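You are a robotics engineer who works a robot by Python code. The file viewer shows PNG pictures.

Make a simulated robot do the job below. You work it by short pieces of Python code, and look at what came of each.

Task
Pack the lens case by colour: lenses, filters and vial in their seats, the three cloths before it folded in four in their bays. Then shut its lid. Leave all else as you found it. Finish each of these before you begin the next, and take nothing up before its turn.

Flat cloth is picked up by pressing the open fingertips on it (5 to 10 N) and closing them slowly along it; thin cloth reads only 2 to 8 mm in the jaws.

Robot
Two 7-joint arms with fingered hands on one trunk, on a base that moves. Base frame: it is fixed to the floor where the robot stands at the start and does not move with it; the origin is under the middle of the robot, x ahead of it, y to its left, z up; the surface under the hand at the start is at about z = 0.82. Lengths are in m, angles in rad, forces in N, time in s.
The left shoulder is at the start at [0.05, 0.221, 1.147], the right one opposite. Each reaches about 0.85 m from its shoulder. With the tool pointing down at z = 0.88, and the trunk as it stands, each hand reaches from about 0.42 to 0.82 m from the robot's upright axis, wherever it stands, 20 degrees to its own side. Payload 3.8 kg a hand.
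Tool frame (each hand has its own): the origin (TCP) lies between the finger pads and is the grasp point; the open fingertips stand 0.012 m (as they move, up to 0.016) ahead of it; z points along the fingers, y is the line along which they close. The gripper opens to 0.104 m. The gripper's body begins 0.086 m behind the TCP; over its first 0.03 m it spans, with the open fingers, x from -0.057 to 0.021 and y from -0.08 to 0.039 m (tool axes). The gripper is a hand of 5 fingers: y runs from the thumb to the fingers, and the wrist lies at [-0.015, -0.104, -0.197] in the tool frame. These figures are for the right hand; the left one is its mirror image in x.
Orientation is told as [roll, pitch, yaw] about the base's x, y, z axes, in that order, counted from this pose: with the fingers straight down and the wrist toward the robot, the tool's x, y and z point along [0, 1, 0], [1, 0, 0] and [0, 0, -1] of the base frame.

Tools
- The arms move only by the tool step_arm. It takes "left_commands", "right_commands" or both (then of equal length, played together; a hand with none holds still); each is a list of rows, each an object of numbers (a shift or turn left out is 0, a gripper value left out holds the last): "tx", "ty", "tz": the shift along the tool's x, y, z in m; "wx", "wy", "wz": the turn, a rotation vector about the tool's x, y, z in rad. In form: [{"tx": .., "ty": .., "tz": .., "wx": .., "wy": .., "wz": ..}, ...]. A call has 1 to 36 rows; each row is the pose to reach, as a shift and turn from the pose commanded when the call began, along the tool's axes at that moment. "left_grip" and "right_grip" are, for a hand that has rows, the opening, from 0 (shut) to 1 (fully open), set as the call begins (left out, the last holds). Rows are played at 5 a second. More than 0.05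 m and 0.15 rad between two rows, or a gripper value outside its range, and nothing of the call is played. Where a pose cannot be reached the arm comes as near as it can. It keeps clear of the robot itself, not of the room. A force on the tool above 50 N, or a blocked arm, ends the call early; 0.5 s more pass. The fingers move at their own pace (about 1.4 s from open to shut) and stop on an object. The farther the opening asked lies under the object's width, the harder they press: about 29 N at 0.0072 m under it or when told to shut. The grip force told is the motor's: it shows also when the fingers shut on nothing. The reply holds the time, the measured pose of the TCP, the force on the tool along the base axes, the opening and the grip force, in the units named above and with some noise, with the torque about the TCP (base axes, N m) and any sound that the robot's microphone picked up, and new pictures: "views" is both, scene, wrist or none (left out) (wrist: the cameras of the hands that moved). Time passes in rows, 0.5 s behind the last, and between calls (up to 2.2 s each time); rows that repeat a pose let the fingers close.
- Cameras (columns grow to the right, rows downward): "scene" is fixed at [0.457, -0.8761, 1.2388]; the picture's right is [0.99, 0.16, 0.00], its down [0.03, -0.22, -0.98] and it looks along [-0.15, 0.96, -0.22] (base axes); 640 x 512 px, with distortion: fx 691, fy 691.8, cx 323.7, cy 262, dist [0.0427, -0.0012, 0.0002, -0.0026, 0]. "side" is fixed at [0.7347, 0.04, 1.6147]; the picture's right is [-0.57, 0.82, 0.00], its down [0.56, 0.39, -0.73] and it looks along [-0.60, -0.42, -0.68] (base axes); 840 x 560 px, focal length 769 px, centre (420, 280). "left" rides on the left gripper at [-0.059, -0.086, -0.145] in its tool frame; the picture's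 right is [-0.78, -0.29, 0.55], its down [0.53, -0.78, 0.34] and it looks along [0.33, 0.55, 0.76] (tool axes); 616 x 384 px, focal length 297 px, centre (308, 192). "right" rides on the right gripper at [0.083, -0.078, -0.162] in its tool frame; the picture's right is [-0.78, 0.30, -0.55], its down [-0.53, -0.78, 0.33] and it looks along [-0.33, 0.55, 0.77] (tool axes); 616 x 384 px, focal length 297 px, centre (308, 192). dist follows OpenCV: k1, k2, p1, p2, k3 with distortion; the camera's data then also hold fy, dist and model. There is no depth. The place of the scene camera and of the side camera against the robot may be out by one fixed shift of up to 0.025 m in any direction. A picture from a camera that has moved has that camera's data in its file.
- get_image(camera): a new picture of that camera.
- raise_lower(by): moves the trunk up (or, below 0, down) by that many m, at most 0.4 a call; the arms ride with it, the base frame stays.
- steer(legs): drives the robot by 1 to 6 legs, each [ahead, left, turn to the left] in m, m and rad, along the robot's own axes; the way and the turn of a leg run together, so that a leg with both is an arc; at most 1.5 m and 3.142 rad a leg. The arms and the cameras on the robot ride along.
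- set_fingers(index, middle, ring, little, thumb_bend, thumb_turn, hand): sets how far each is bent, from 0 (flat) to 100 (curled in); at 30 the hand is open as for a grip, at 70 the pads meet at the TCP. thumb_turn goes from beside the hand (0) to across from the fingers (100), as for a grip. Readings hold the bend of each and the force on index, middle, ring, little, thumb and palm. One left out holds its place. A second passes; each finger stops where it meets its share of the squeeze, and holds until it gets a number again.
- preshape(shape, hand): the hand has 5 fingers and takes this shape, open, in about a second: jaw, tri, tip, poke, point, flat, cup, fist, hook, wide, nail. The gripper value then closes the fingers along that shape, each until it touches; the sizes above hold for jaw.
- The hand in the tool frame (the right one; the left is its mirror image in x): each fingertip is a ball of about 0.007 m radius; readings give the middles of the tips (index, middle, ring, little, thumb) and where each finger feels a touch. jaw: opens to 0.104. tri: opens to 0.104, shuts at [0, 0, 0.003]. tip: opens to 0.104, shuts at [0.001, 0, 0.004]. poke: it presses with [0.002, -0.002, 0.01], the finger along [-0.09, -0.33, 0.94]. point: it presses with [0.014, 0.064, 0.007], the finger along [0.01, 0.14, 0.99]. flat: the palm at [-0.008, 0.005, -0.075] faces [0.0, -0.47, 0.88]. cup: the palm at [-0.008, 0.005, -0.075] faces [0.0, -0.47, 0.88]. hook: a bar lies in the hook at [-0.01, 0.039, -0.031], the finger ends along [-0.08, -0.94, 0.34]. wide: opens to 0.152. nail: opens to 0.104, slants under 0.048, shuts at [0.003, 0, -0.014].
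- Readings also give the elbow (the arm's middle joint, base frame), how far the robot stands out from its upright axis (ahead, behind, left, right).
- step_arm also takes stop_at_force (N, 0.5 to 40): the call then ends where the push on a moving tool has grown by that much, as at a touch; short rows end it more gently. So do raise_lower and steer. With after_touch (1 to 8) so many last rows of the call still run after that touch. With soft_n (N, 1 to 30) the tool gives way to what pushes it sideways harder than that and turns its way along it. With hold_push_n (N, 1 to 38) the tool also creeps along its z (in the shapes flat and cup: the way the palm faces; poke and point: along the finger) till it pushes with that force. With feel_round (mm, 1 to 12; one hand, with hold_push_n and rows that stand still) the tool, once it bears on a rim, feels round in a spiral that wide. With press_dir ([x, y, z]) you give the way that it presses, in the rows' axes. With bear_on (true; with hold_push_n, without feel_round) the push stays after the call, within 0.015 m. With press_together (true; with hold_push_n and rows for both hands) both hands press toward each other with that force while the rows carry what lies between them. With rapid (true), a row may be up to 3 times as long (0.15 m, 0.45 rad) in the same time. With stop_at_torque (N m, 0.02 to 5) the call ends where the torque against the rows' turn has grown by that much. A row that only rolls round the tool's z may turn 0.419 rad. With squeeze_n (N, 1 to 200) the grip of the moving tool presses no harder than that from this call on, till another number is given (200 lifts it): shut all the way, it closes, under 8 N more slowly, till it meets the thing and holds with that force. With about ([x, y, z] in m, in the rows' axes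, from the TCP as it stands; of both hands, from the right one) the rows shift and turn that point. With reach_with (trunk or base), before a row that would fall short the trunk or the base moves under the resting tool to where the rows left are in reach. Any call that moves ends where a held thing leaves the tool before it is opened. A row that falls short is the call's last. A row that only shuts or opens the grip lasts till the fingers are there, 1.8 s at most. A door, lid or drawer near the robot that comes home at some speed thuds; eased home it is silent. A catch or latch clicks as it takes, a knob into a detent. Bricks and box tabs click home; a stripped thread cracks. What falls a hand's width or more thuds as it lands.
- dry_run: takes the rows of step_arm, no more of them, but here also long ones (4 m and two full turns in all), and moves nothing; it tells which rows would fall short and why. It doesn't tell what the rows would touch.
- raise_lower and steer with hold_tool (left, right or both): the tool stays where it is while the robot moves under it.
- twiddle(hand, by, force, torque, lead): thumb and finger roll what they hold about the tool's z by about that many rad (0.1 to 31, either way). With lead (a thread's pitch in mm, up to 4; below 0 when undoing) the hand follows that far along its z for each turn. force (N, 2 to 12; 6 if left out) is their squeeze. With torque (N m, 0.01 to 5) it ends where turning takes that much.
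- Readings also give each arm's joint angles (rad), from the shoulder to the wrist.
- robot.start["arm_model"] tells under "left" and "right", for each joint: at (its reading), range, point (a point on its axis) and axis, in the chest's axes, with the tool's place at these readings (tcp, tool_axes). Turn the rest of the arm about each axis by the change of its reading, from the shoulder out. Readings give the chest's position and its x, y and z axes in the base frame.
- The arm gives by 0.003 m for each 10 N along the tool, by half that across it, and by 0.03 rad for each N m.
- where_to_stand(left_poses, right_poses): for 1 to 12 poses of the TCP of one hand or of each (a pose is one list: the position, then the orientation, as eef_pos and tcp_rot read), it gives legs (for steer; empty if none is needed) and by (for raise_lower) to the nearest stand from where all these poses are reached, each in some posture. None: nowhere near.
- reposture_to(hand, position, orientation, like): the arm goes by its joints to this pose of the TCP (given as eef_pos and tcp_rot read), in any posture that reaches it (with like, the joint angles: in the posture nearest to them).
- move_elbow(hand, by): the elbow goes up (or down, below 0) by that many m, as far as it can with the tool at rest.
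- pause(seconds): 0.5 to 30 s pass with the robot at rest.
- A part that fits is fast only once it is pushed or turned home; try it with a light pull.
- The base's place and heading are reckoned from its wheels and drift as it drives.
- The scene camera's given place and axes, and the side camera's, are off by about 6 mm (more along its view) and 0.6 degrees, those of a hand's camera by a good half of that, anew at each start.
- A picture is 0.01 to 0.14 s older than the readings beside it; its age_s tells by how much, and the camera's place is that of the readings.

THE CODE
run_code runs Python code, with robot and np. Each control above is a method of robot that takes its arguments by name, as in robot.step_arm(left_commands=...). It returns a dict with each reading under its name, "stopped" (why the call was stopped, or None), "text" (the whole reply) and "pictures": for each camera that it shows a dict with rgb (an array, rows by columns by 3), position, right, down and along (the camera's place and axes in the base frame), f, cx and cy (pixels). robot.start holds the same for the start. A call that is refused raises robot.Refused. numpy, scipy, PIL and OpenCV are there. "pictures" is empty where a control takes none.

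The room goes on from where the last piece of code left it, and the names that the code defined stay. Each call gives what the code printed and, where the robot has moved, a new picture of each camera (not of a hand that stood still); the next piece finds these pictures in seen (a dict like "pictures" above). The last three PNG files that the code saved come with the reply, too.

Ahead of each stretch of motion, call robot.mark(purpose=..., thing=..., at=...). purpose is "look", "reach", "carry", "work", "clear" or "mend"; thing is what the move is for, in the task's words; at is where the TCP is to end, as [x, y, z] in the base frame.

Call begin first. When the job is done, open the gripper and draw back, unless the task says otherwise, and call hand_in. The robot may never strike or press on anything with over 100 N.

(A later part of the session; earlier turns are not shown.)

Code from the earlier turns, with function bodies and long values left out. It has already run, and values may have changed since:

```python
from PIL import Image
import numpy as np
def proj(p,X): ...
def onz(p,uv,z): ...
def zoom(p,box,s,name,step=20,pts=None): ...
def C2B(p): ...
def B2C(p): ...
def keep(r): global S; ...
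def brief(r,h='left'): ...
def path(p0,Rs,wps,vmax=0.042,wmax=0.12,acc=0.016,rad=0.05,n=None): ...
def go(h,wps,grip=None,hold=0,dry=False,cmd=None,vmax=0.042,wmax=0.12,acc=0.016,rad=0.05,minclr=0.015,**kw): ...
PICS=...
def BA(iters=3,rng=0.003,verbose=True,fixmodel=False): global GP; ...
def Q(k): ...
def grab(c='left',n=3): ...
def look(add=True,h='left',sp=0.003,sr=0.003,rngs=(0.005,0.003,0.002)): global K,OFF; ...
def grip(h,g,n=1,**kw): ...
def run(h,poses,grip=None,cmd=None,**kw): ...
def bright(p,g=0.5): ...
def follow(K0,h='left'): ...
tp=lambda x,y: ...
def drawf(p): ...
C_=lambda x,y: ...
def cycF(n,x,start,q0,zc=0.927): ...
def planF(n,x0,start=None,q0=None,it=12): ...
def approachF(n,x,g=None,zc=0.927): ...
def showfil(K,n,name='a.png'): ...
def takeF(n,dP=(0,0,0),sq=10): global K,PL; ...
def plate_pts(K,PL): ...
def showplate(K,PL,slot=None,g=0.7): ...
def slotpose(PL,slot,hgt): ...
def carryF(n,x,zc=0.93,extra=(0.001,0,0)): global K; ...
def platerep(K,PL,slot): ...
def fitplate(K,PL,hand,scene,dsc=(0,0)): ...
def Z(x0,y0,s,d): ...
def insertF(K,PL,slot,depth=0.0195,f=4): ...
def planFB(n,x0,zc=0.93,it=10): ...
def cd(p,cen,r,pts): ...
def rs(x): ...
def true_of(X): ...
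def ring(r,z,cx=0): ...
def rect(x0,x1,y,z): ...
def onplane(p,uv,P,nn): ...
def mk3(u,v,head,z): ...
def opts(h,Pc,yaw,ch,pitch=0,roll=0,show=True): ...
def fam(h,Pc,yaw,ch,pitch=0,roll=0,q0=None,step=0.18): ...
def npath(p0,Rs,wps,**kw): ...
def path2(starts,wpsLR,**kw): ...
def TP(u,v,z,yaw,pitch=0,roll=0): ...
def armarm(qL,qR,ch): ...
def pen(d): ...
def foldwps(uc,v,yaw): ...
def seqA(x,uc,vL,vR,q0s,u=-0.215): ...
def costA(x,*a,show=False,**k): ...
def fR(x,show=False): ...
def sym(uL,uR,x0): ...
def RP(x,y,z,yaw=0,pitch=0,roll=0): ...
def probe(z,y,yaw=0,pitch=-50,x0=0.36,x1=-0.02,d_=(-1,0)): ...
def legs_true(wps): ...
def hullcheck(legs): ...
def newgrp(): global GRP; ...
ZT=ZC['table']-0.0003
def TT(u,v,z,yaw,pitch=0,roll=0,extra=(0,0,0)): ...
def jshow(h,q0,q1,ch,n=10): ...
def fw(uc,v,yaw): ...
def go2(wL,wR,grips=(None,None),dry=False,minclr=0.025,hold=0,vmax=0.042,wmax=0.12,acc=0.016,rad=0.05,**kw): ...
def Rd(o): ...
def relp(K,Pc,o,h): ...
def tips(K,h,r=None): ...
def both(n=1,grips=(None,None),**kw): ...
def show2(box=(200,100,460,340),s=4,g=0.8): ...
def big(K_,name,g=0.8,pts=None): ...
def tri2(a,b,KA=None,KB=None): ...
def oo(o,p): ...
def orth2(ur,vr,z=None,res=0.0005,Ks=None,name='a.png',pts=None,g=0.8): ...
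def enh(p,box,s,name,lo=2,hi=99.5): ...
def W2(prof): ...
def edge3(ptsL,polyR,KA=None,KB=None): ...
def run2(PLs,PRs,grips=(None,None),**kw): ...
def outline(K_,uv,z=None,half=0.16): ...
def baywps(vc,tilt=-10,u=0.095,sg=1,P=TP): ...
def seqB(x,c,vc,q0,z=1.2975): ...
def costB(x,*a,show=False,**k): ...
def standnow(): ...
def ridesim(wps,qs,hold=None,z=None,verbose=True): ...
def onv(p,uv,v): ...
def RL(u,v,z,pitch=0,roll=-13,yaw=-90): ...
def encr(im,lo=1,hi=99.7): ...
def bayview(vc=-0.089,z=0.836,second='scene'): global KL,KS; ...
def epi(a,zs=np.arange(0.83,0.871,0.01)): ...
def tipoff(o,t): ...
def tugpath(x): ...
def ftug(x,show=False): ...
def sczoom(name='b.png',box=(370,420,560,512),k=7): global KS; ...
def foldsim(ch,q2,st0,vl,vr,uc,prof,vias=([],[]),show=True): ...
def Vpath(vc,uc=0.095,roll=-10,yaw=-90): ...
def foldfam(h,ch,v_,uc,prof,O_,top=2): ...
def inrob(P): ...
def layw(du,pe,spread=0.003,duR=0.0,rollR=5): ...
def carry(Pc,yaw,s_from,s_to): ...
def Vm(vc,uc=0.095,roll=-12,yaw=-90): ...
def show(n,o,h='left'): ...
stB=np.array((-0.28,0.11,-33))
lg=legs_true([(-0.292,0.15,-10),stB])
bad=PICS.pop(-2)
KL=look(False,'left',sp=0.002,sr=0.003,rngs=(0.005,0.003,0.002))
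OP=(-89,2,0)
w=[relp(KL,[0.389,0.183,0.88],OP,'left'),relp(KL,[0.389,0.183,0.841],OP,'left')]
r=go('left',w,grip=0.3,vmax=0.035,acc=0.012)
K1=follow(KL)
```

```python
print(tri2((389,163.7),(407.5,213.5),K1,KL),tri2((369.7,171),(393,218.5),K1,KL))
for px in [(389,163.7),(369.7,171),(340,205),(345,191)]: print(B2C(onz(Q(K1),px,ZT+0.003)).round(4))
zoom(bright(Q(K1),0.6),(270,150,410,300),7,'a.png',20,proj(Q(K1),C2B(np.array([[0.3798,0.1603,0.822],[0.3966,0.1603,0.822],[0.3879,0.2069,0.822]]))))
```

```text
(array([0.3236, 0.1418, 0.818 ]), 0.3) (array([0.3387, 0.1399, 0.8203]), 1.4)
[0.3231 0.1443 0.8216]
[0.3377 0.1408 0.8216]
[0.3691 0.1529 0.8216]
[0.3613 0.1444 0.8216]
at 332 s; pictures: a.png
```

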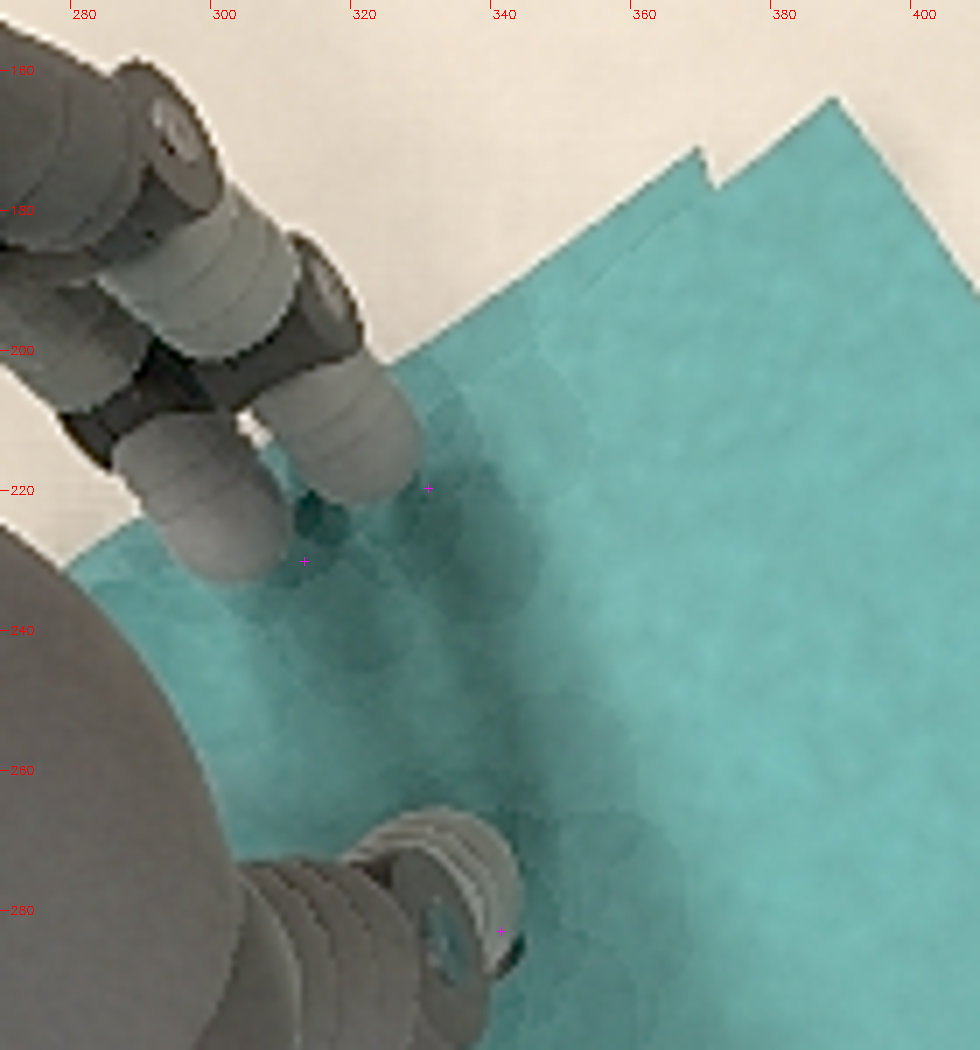

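```python
robot.mark(purpose='work',thing='teal cloth',at=[float(x) for x in S['left_eef_pos']])
r=grip('left',0.3,5,hold_push_n=8)
r=grip('left',0,7,hold_push_n=8,squeeze_n=7)
K1=follow(KL); print(B2C(K1['tool'][0]).round(4)); big(K1,'a.png')
```

```text
t 333.2 stop None | uvz [0.3892 0.1971 0.8313] rot [0.005, -0.035, -1.66] F [-1.9, 0.4, 9.7] w 0.0304 g 0.1
   q [0.977, 0.929, -1.178, 0.798, 2.131, -1.037, -1.487] elbow [0.104 0.392 1.143] lid clr 0.243(0) chest [0.1243, 0.0999, 1.2536]
   tips [[-0.0089, 0.0227, 0.0042], [0.0079, 0.023, 0.0035], [0.025, -0.0081, -0.0559], [0.0356, -0.0079, -0.0623], [0.0, -0.0237, 0.0033]] ff [0.1, 0.0, 0.1, 0.1, 0.1, 0.0]
t 335.1 stop None | uvz [0.3892 0.1959 0.8313] rot [0.005, -0.041, -1.662] F [-0.7, -0.9, 6.7] w 0.0 g 7.3
   q [0.974, 0.93, -1.175, 0.799, 2.135, -1.035, -1.492] elbow [0.104 0.393 1.143] lid clr 0.242(0) chest [0.1248, 0.0997, 1.2535]
   tips [[-0.0091, 0.0023, 0.0044], [0.0093, 0.0034, 0.0039], [0.0253, -0.0068, -0.059], [0.0363, -0.0077, -0.0646], [0.0009, -0.009, 0.0036]] ff [0.0, 0.0, 0.0, 0.0, 0.9, 0.1]
[0.3889 0.1814 0.8346]
at 335 s; pictures: scene, left, side, a.png
```

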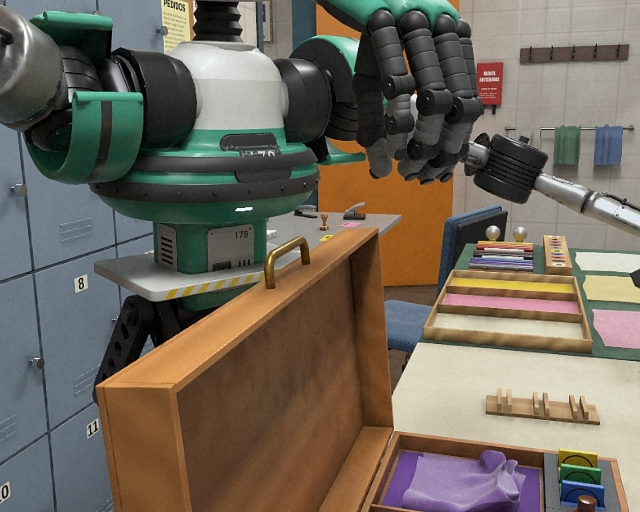

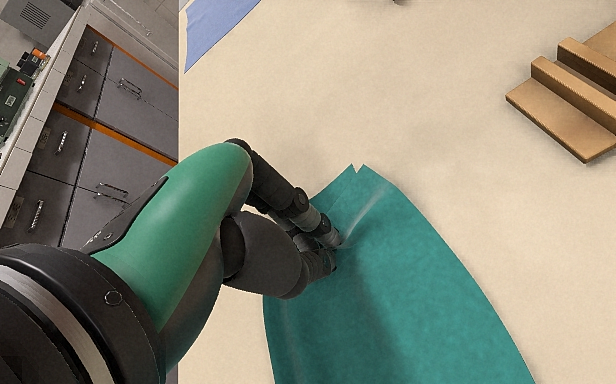

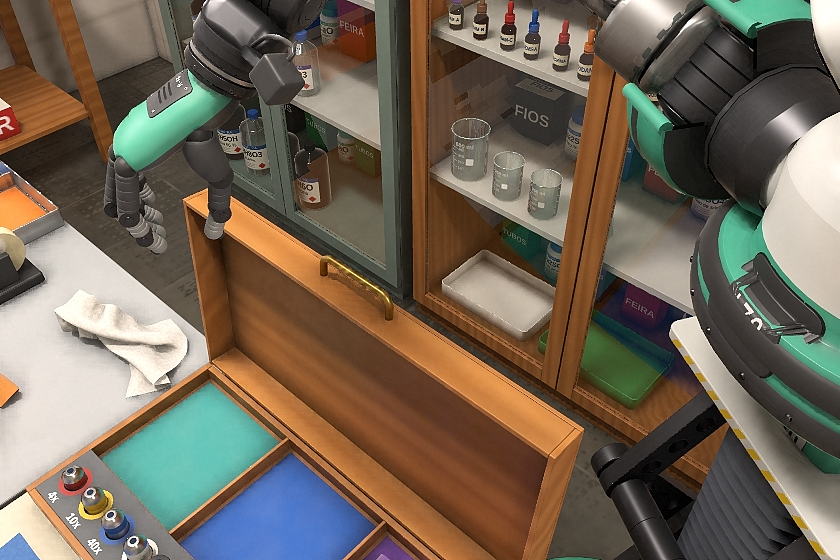

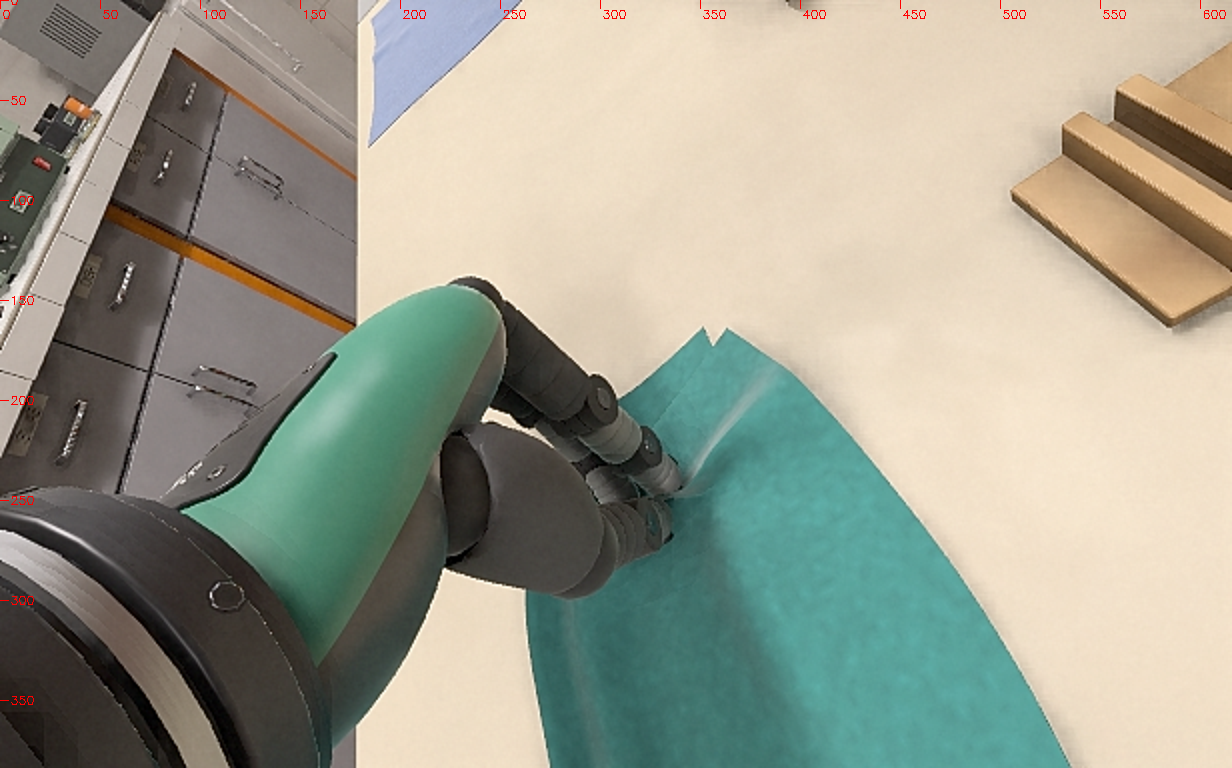

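```python
w=[relp(KL,[0.389,0.186,0.878],OP,'left')]
robot.mark(purpose='carry',thing='teal cloth',at=[float(x) for x in C2B([0.095,-0.444,0.846])])
r=go('left',w,grip=0,vmax=0.015,acc=0.006,squeeze_n=20)
K1=follow(KL); big(K1,'a.png'); print(S['left_fingertips'],S['left_finger forces'])
```

```text
t 336.7 stop None | uvz [0.389  0.2003 0.875 ] rot [0.004, -0.039, -1.662] F [-0.6, -0.5, -0.2] w 0.0 g 20.1
   q [1.009, 1.031, -1.161, 0.951, 2.094, -1.063, -1.382] elbow [0.101 0.417 1.162] lid clr 0.242(0) chest [0.126, 0.0996, 1.2534]
   sim q [ 1.023  1.025 -1.183  0.938  2.108 -1.063 -1.387] rows 6
[[-0.0066, 0.0015, 0.0036], [0.0104, -0.0039, 0.0007], [0.0245, -0.0052, -0.0657], [0.0371, -0.0058, -0.0704], [0.0009, -0.0055, 0.0019]] [0.0, 0.0, 0.0, 0.0, 0.0, 0.0]
at 337 s; pictures: scene, left, side, a.png
```

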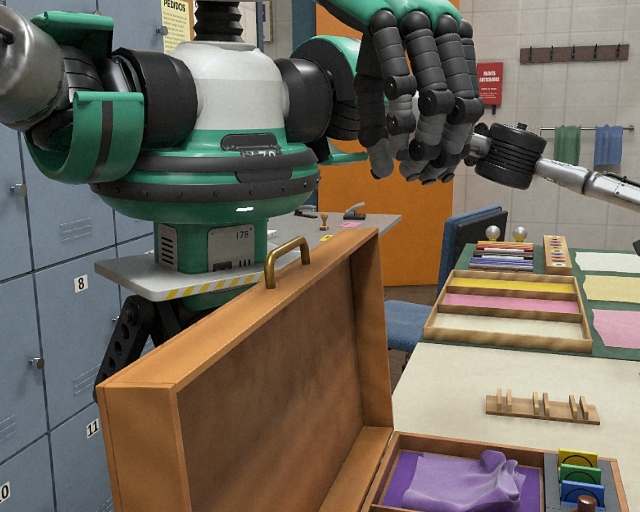

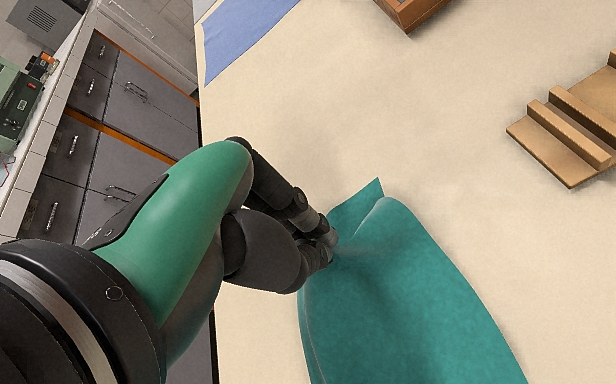

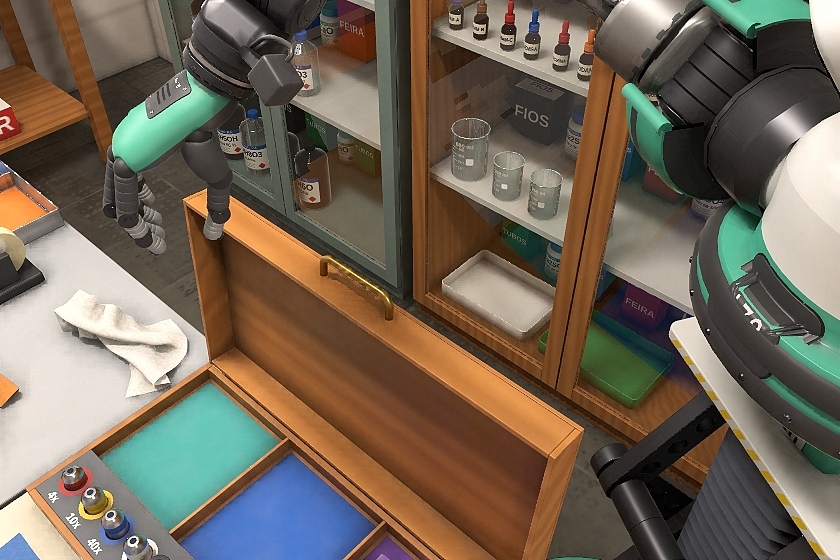

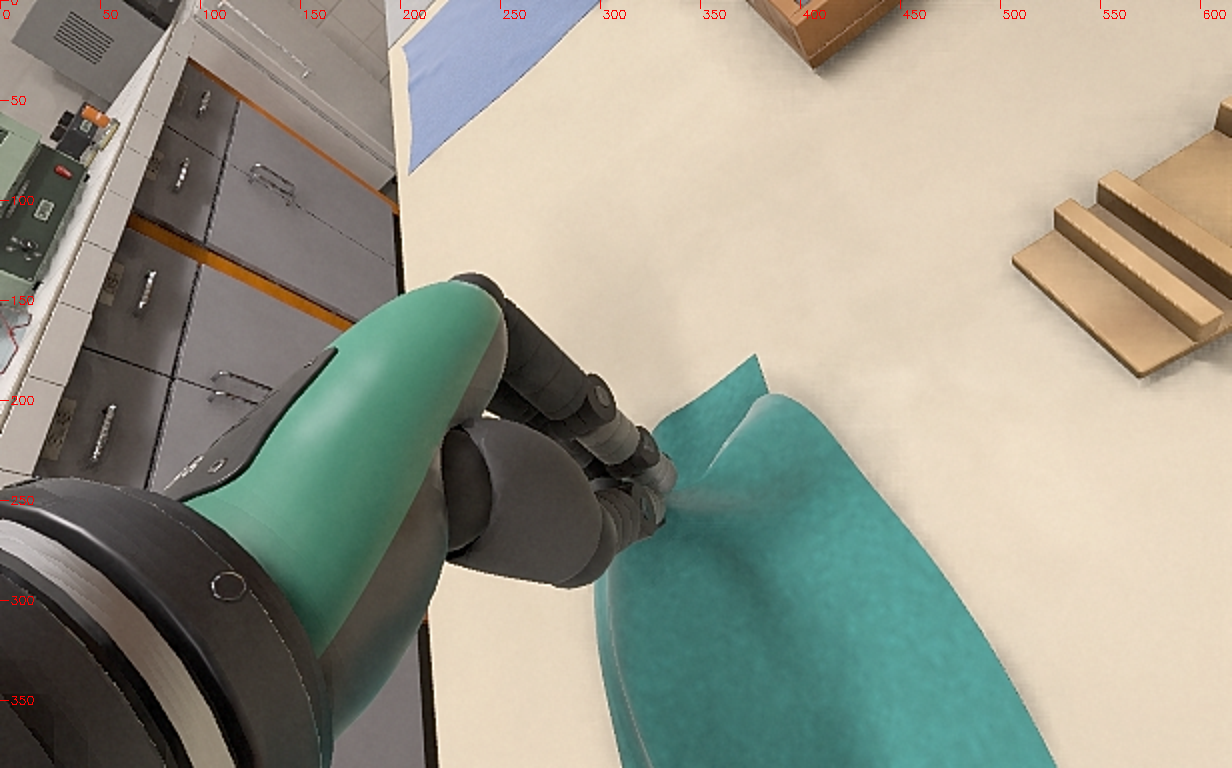

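```python
for z in (0.822,0.83,0.84,0.85): print(z,B2C(onz(Q(K1),(378,177),z)).round(4))
pts=np.array([[0.339,0.140,0.822],[0.36,0.142,0.822],[0.38,0.143,0.822],[0.40,0.143,0.822],[0.45,0.14,0.822],[0.452,0.2,0.822],[0.452,0.25,0.822],[0.452,0.3,0.822],[0.323,0.144,0.822],[0.318,0.2,0.822],[0.312,0.26,0.822]])
zoom(bright(Q(K1),0.6),(260,130,540,384),4,'a.png',20,proj(Q(K1),C2B(pts)))
```

```text
0.822 [0.3411 0.1282 0.822 ]
0.83 [0.3398 0.1335 0.83  ]
0.84 [0.3382 0.1401 0.84  ]
0.85 [0.3367 0.1467 0.85  ]
at 337 s; pictures: a.png
```

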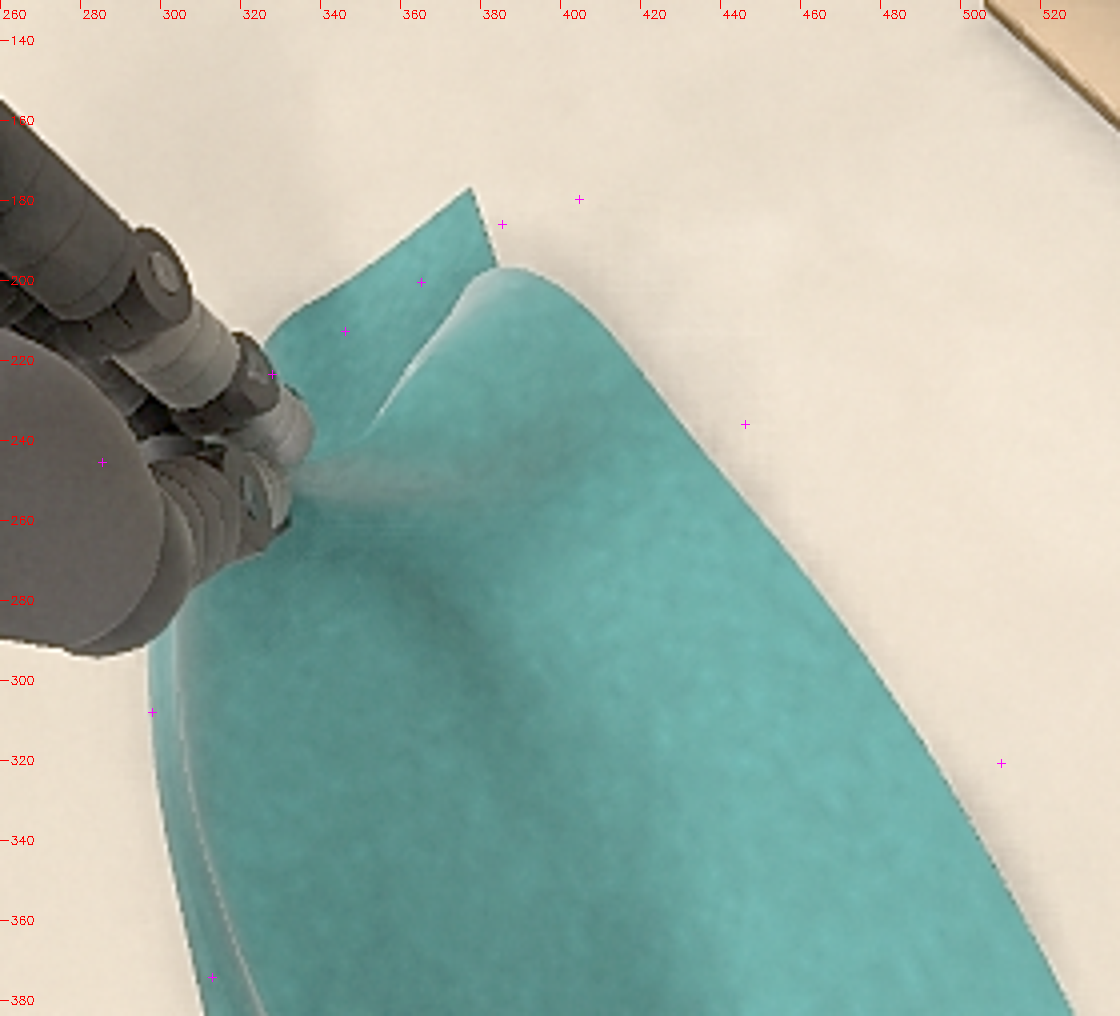

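```python
import copy
Kp=dict(K1); Kp['p']=dict(K1['p']); Kp['p']['position']=np.array(K1['p']['position'])+(C2B([0.3892,0.1959,0.8313])-C2B([0.389,0.2003,0.875]))
for z in (0.822,0.83,0.84): print(z,B2C(onz(Q(Kp),(352,164),z)).round(4),B2C(onz(Q(Kp),(364,164),z)).round(4))
print(tri2((352,164),(378,177),Kp,K1))
ims=[grab('left',3)]
K1b=dict(K1); K1b['p']=ims[0]
a=np.asarray(ims[0]['rgb']).astype(float)[140:260,300:440]; g=a.mean(2)
lo,hi=np.percentile(g[g>150],[1,99]); Image.fromarray(np.clip((g-lo)/(hi-lo)*255,0,255).astype(np.uint8)).resize((980,840),Image.BICUBIC).save('a.png')
lo,hi=np.percentile(g[(g<150)&(a[...,1]>a[...,0]+25)],[2,98]); Image.fromarray(np.clip((g-lo)/(hi-lo)*255,0,255).astype(np.uint8)).resize((980,840),Image.BICUBIC).save('b.png')
```

```text
0.822 [0.3471 0.1305 0.822 ] [0.339  0.1366 0.822 ]
0.83 [0.3452 0.1368 0.83  ] [0.3375 0.1426 0.83  ]
0.84 [0.3429 0.1447 0.84  ] [0.3357 0.1501 0.84  ]
(array([0.3417, 0.1383, 0.8345]), 6.2)
at 337 s; pictures: a.png, b.png
```

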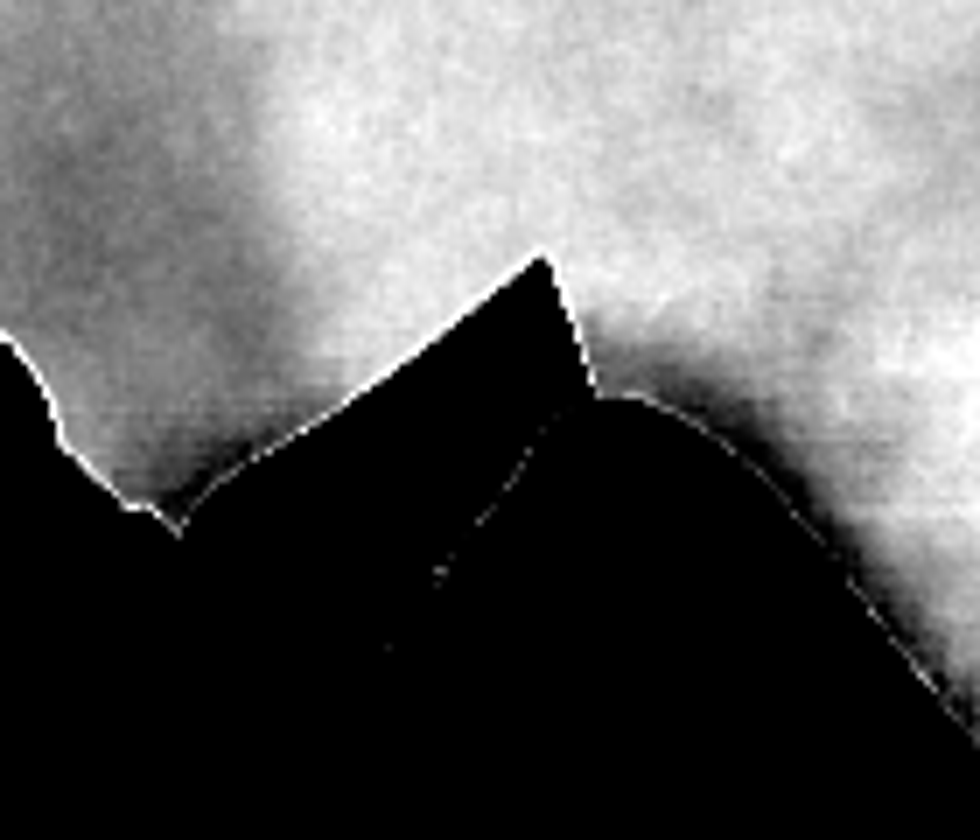

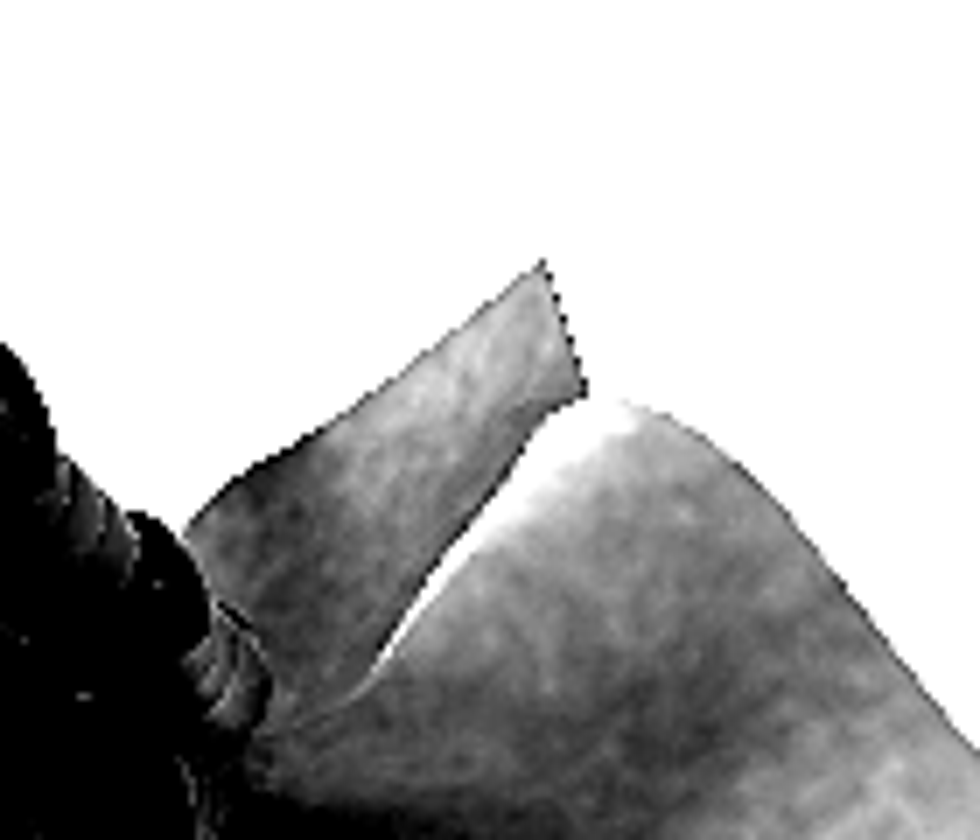

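```python
K1o=K1
w=[relp(KL,[0.389,0.192,0.897],OP,'left')]
r=go('left',w,vmax=0.015,acc=0.008)
K1=follow(KL); zoom(bright(Q(K1),0.6),(260,130,540,384),4,'a.png',20,proj(Q(K1),C2B(np.array([[0.3411,0.1282,0.822]]))))
```

```text
t 337.7 stop None | uvz [0.3891 0.2065 0.8948] rot [0.004, -0.037, -1.663] F [-0.5, -0.6, -0.5] w 0.0 g 20.3
   q [1.023, 1.075, -1.148, 1.004, 2.084, -1.084, -1.349] elbow [0.099 0.427 1.171] lid clr 0.242(0) chest [0.1261, 0.0995, 1.2534]
   sim q [ 1.029  1.07  -1.159  0.996  2.089 -1.085 -1.349] rows 3
at 338 s; pictures: scene, left, side, a.png
```

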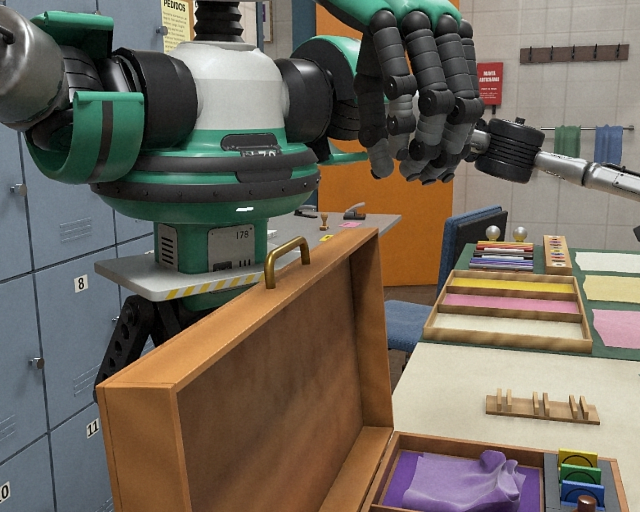

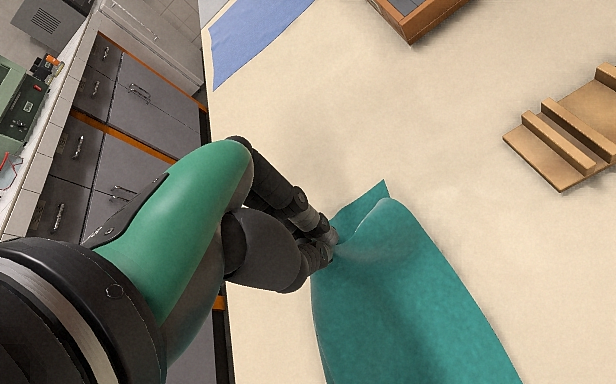

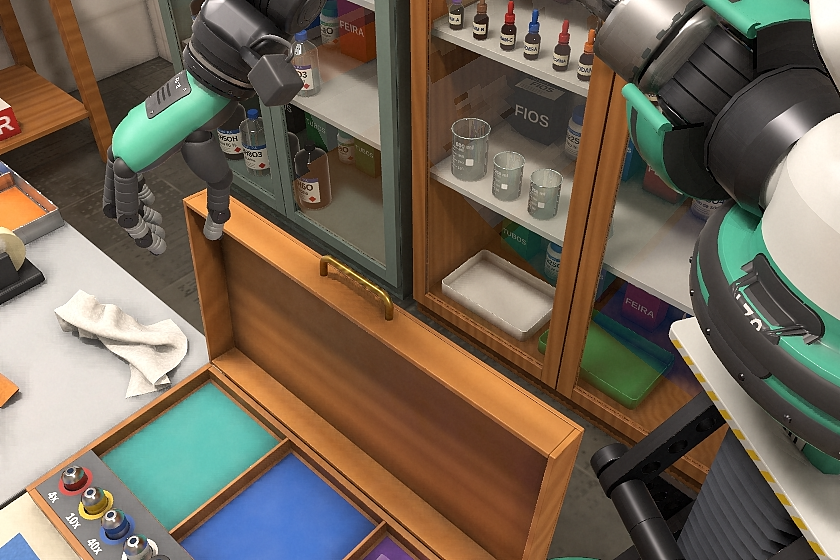

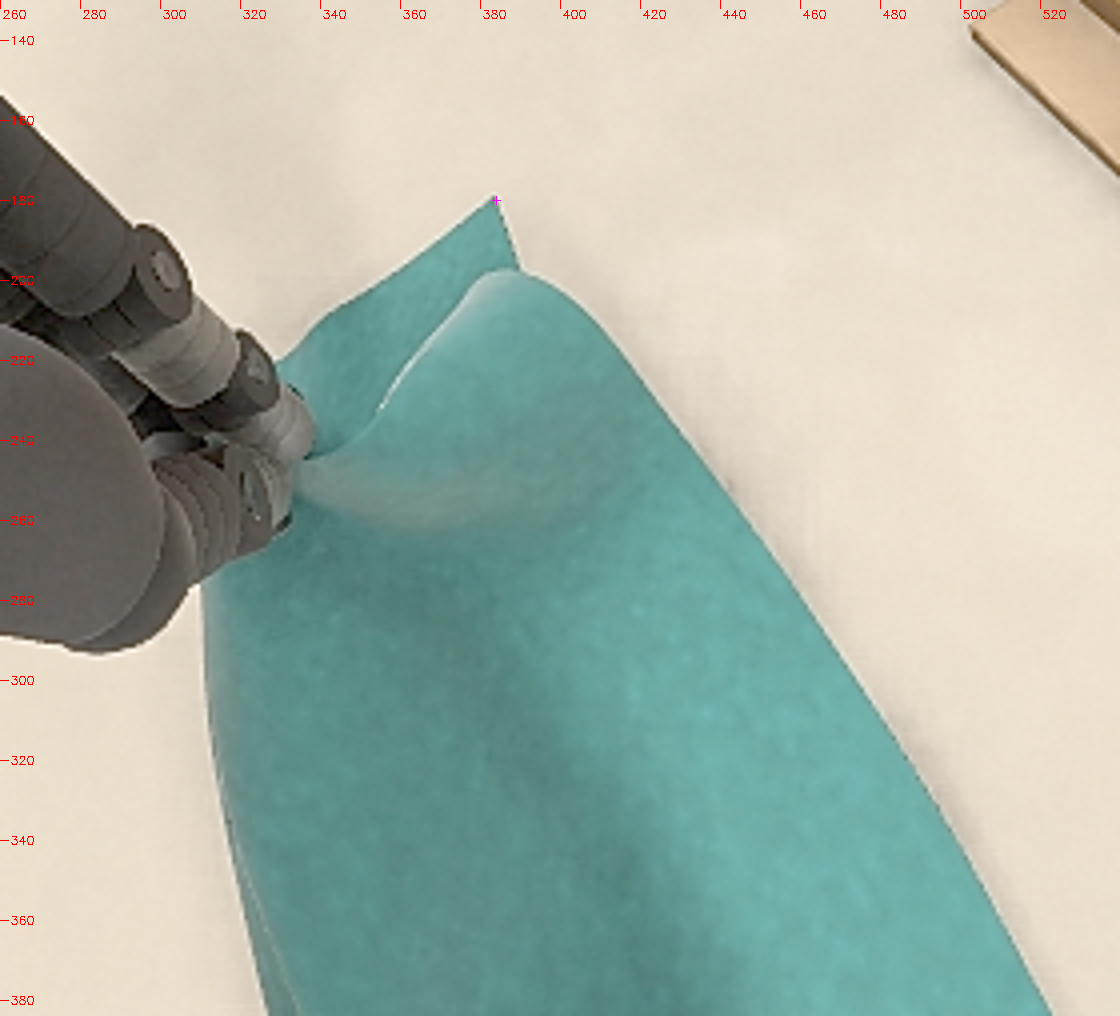

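```python
T=tips(K1,'left'); pin=(T[0]+T[4])/2; print(T.round(4))
for z in np.arange(0.84,0.9,0.01):
    P=B2C(onz(Q(K1),(388,198),z)); print(round(z,3),P.round(3),round(np.linalg.norm(P-pin),3))
orth2((0.28,0.48),(0.10,0.34),res=0.00025,Ks=(K1,))
```

```text
[[0.3826 0.1905 0.8944]
 [0.3995 0.1962 0.8972]
 [0.4133 0.2001 0.9636]
 [0.4259 0.201  0.9683]
 [0.39   0.1977 0.8959]]
0.84 [0.342 0.157 0.84 ] 0.08
0.85 [0.341 0.162 0.85 ] 0.072
0.86 [0.339 0.168 0.86 ] 0.064
0.87 [0.338 0.173 0.87 ] 0.059
0.88 [0.336 0.179 0.88 ] 0.055
0.89 [0.334 0.185 0.89 ] 0.053
0.9 [0.333 0.19  0.9  ] 0.054
at 338 s; pictures: a.png
```

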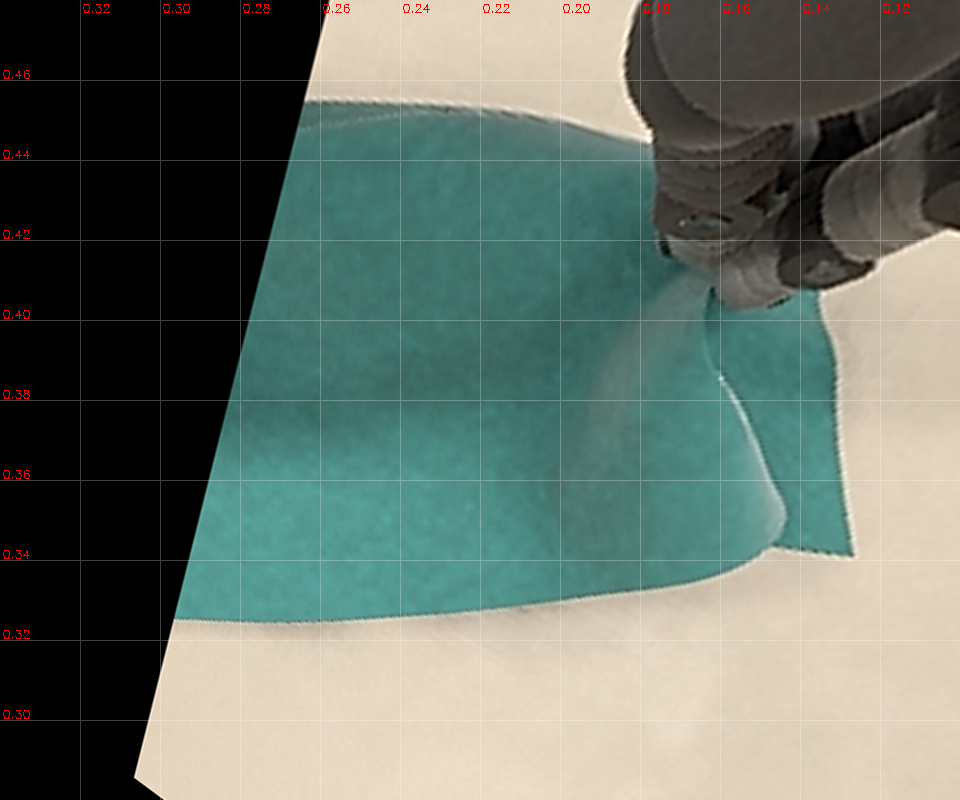

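```python
w=[relp(KL,P_,OP,'left') for P_ in ([0.387,0.174,0.882],[0.386,0.168,0.866],[0.386,0.176,0.851],[0.387,0.187,0.843])]
robot.mark(purpose='mend',thing='teal cloth',at=[float(x) for x in w[-1][0]])
r=go('left',w,vmax=0.014,acc=0.008,rad=0.01)
K1=follow(KL); zoom(bright(Q(K1),0.6),(260,130,540,384),4,'a.png',20)
```

```text
t 340.0 stop None | uvz [0.3872 0.2015 0.8403] rot [0.003, -0.039, -1.662] F [-0.7, -0.8, -0.2] w 0.0 g 20.2
   q [0.948, 0.965, -1.122, 0.857, 2.096, -1.047, -1.457] elbow [0.101 0.404 1.145] lid clr 0.242(0) chest [0.1261, 0.0997, 1.2534]
   sim q [ 0.96   0.966 -1.148  0.855  2.111 -1.043 -1.457] rows 7
at 340 s; pictures: scene, left, side, a.png
```

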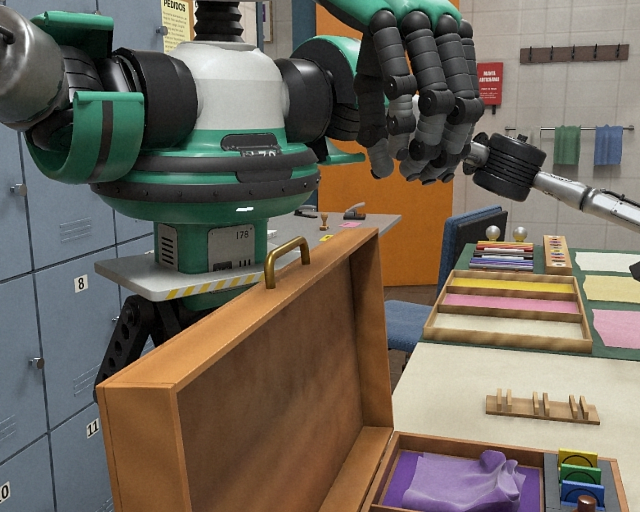

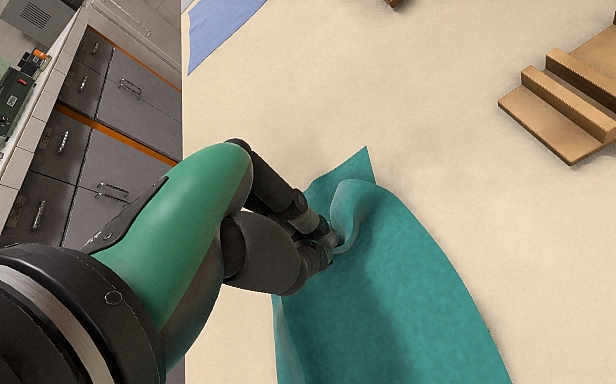

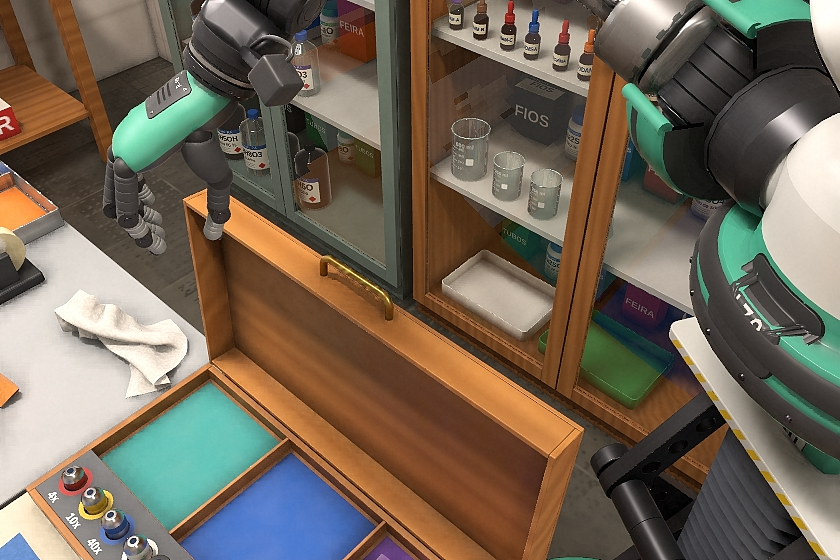

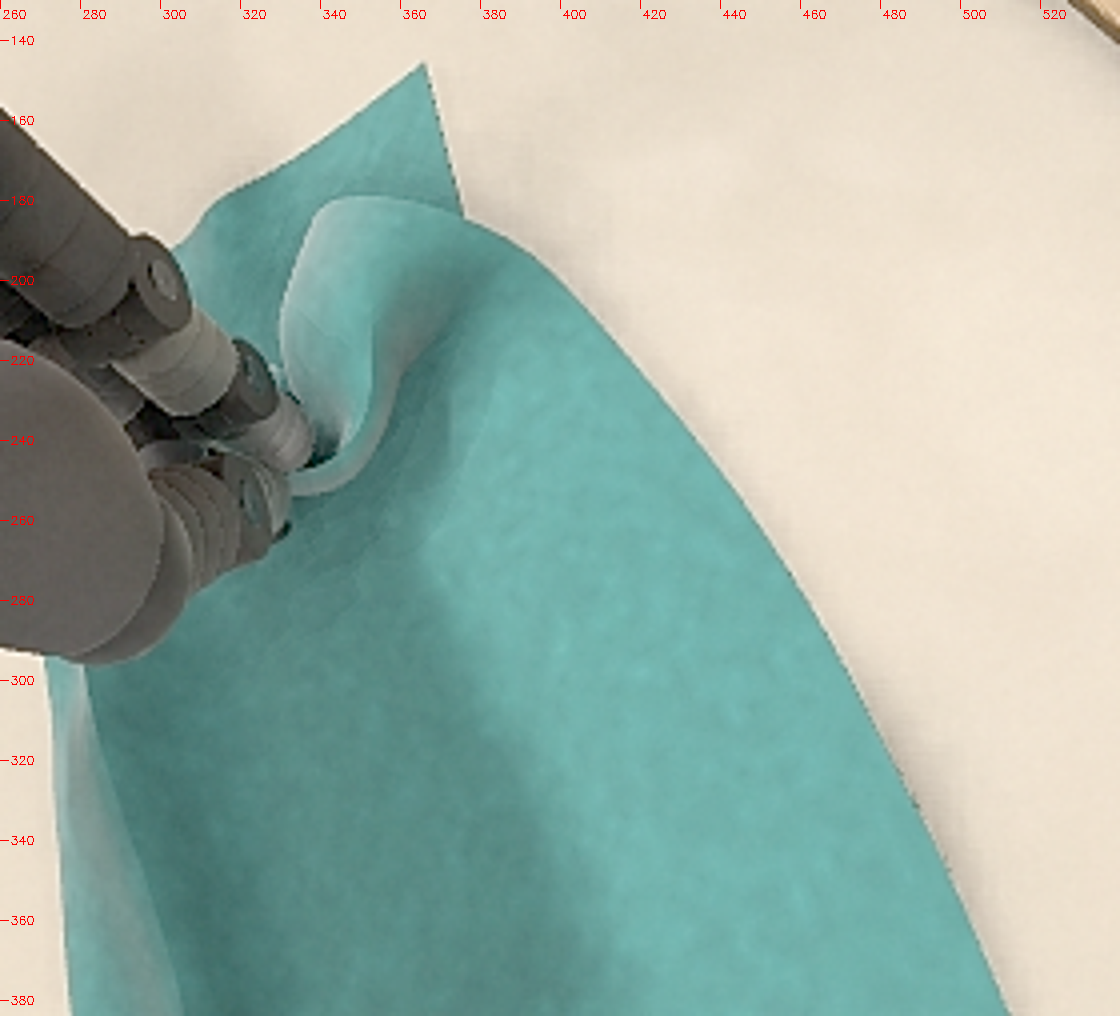

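```python
OP=(-90,0,0)
PL=[relp(KL,P_,(-89,2,0),'left') for P_ in ([0.387,0.187,0.844],[0.387,0.187,0.847],[0.387,0.188,0.857])]
PL+=path(*PL[-1],[relp(KL,[0.388,0.195,0.895],OP,'left'),relp(KL,[0.388,0.256,0.905],OP,'left')],vmax=0.03,acc=0.016,rad=0.03)
robot.mark(purpose='reach',thing='teal cloth',at=[float(x) for x in relp(KL,[0.389,0.256,0.835],OP,'left')[0]])
r=run('left',PL,grip=0.5)
K1=follow(KL); orth2((0.28,0.48),(0.10,0.38),res=0.00025,Ks=(K1,))
```

```text
t 342.0 stop None | uvz [0.3864 0.2709 0.9019] rot [0.0, -0.001, -1.681] F [-0.5, -0.5, -0.5] w 0.0518 g 0.0
   q [1.0, 1.162, -1.131, 0.976, 2.117, -1.173, -1.445] elbow [0.089 0.449 1.181] lid clr 0.242(0) chest [0.126, 0.0995, 1.2542]
at 342 s; pictures: scene, left, side, a.png
```

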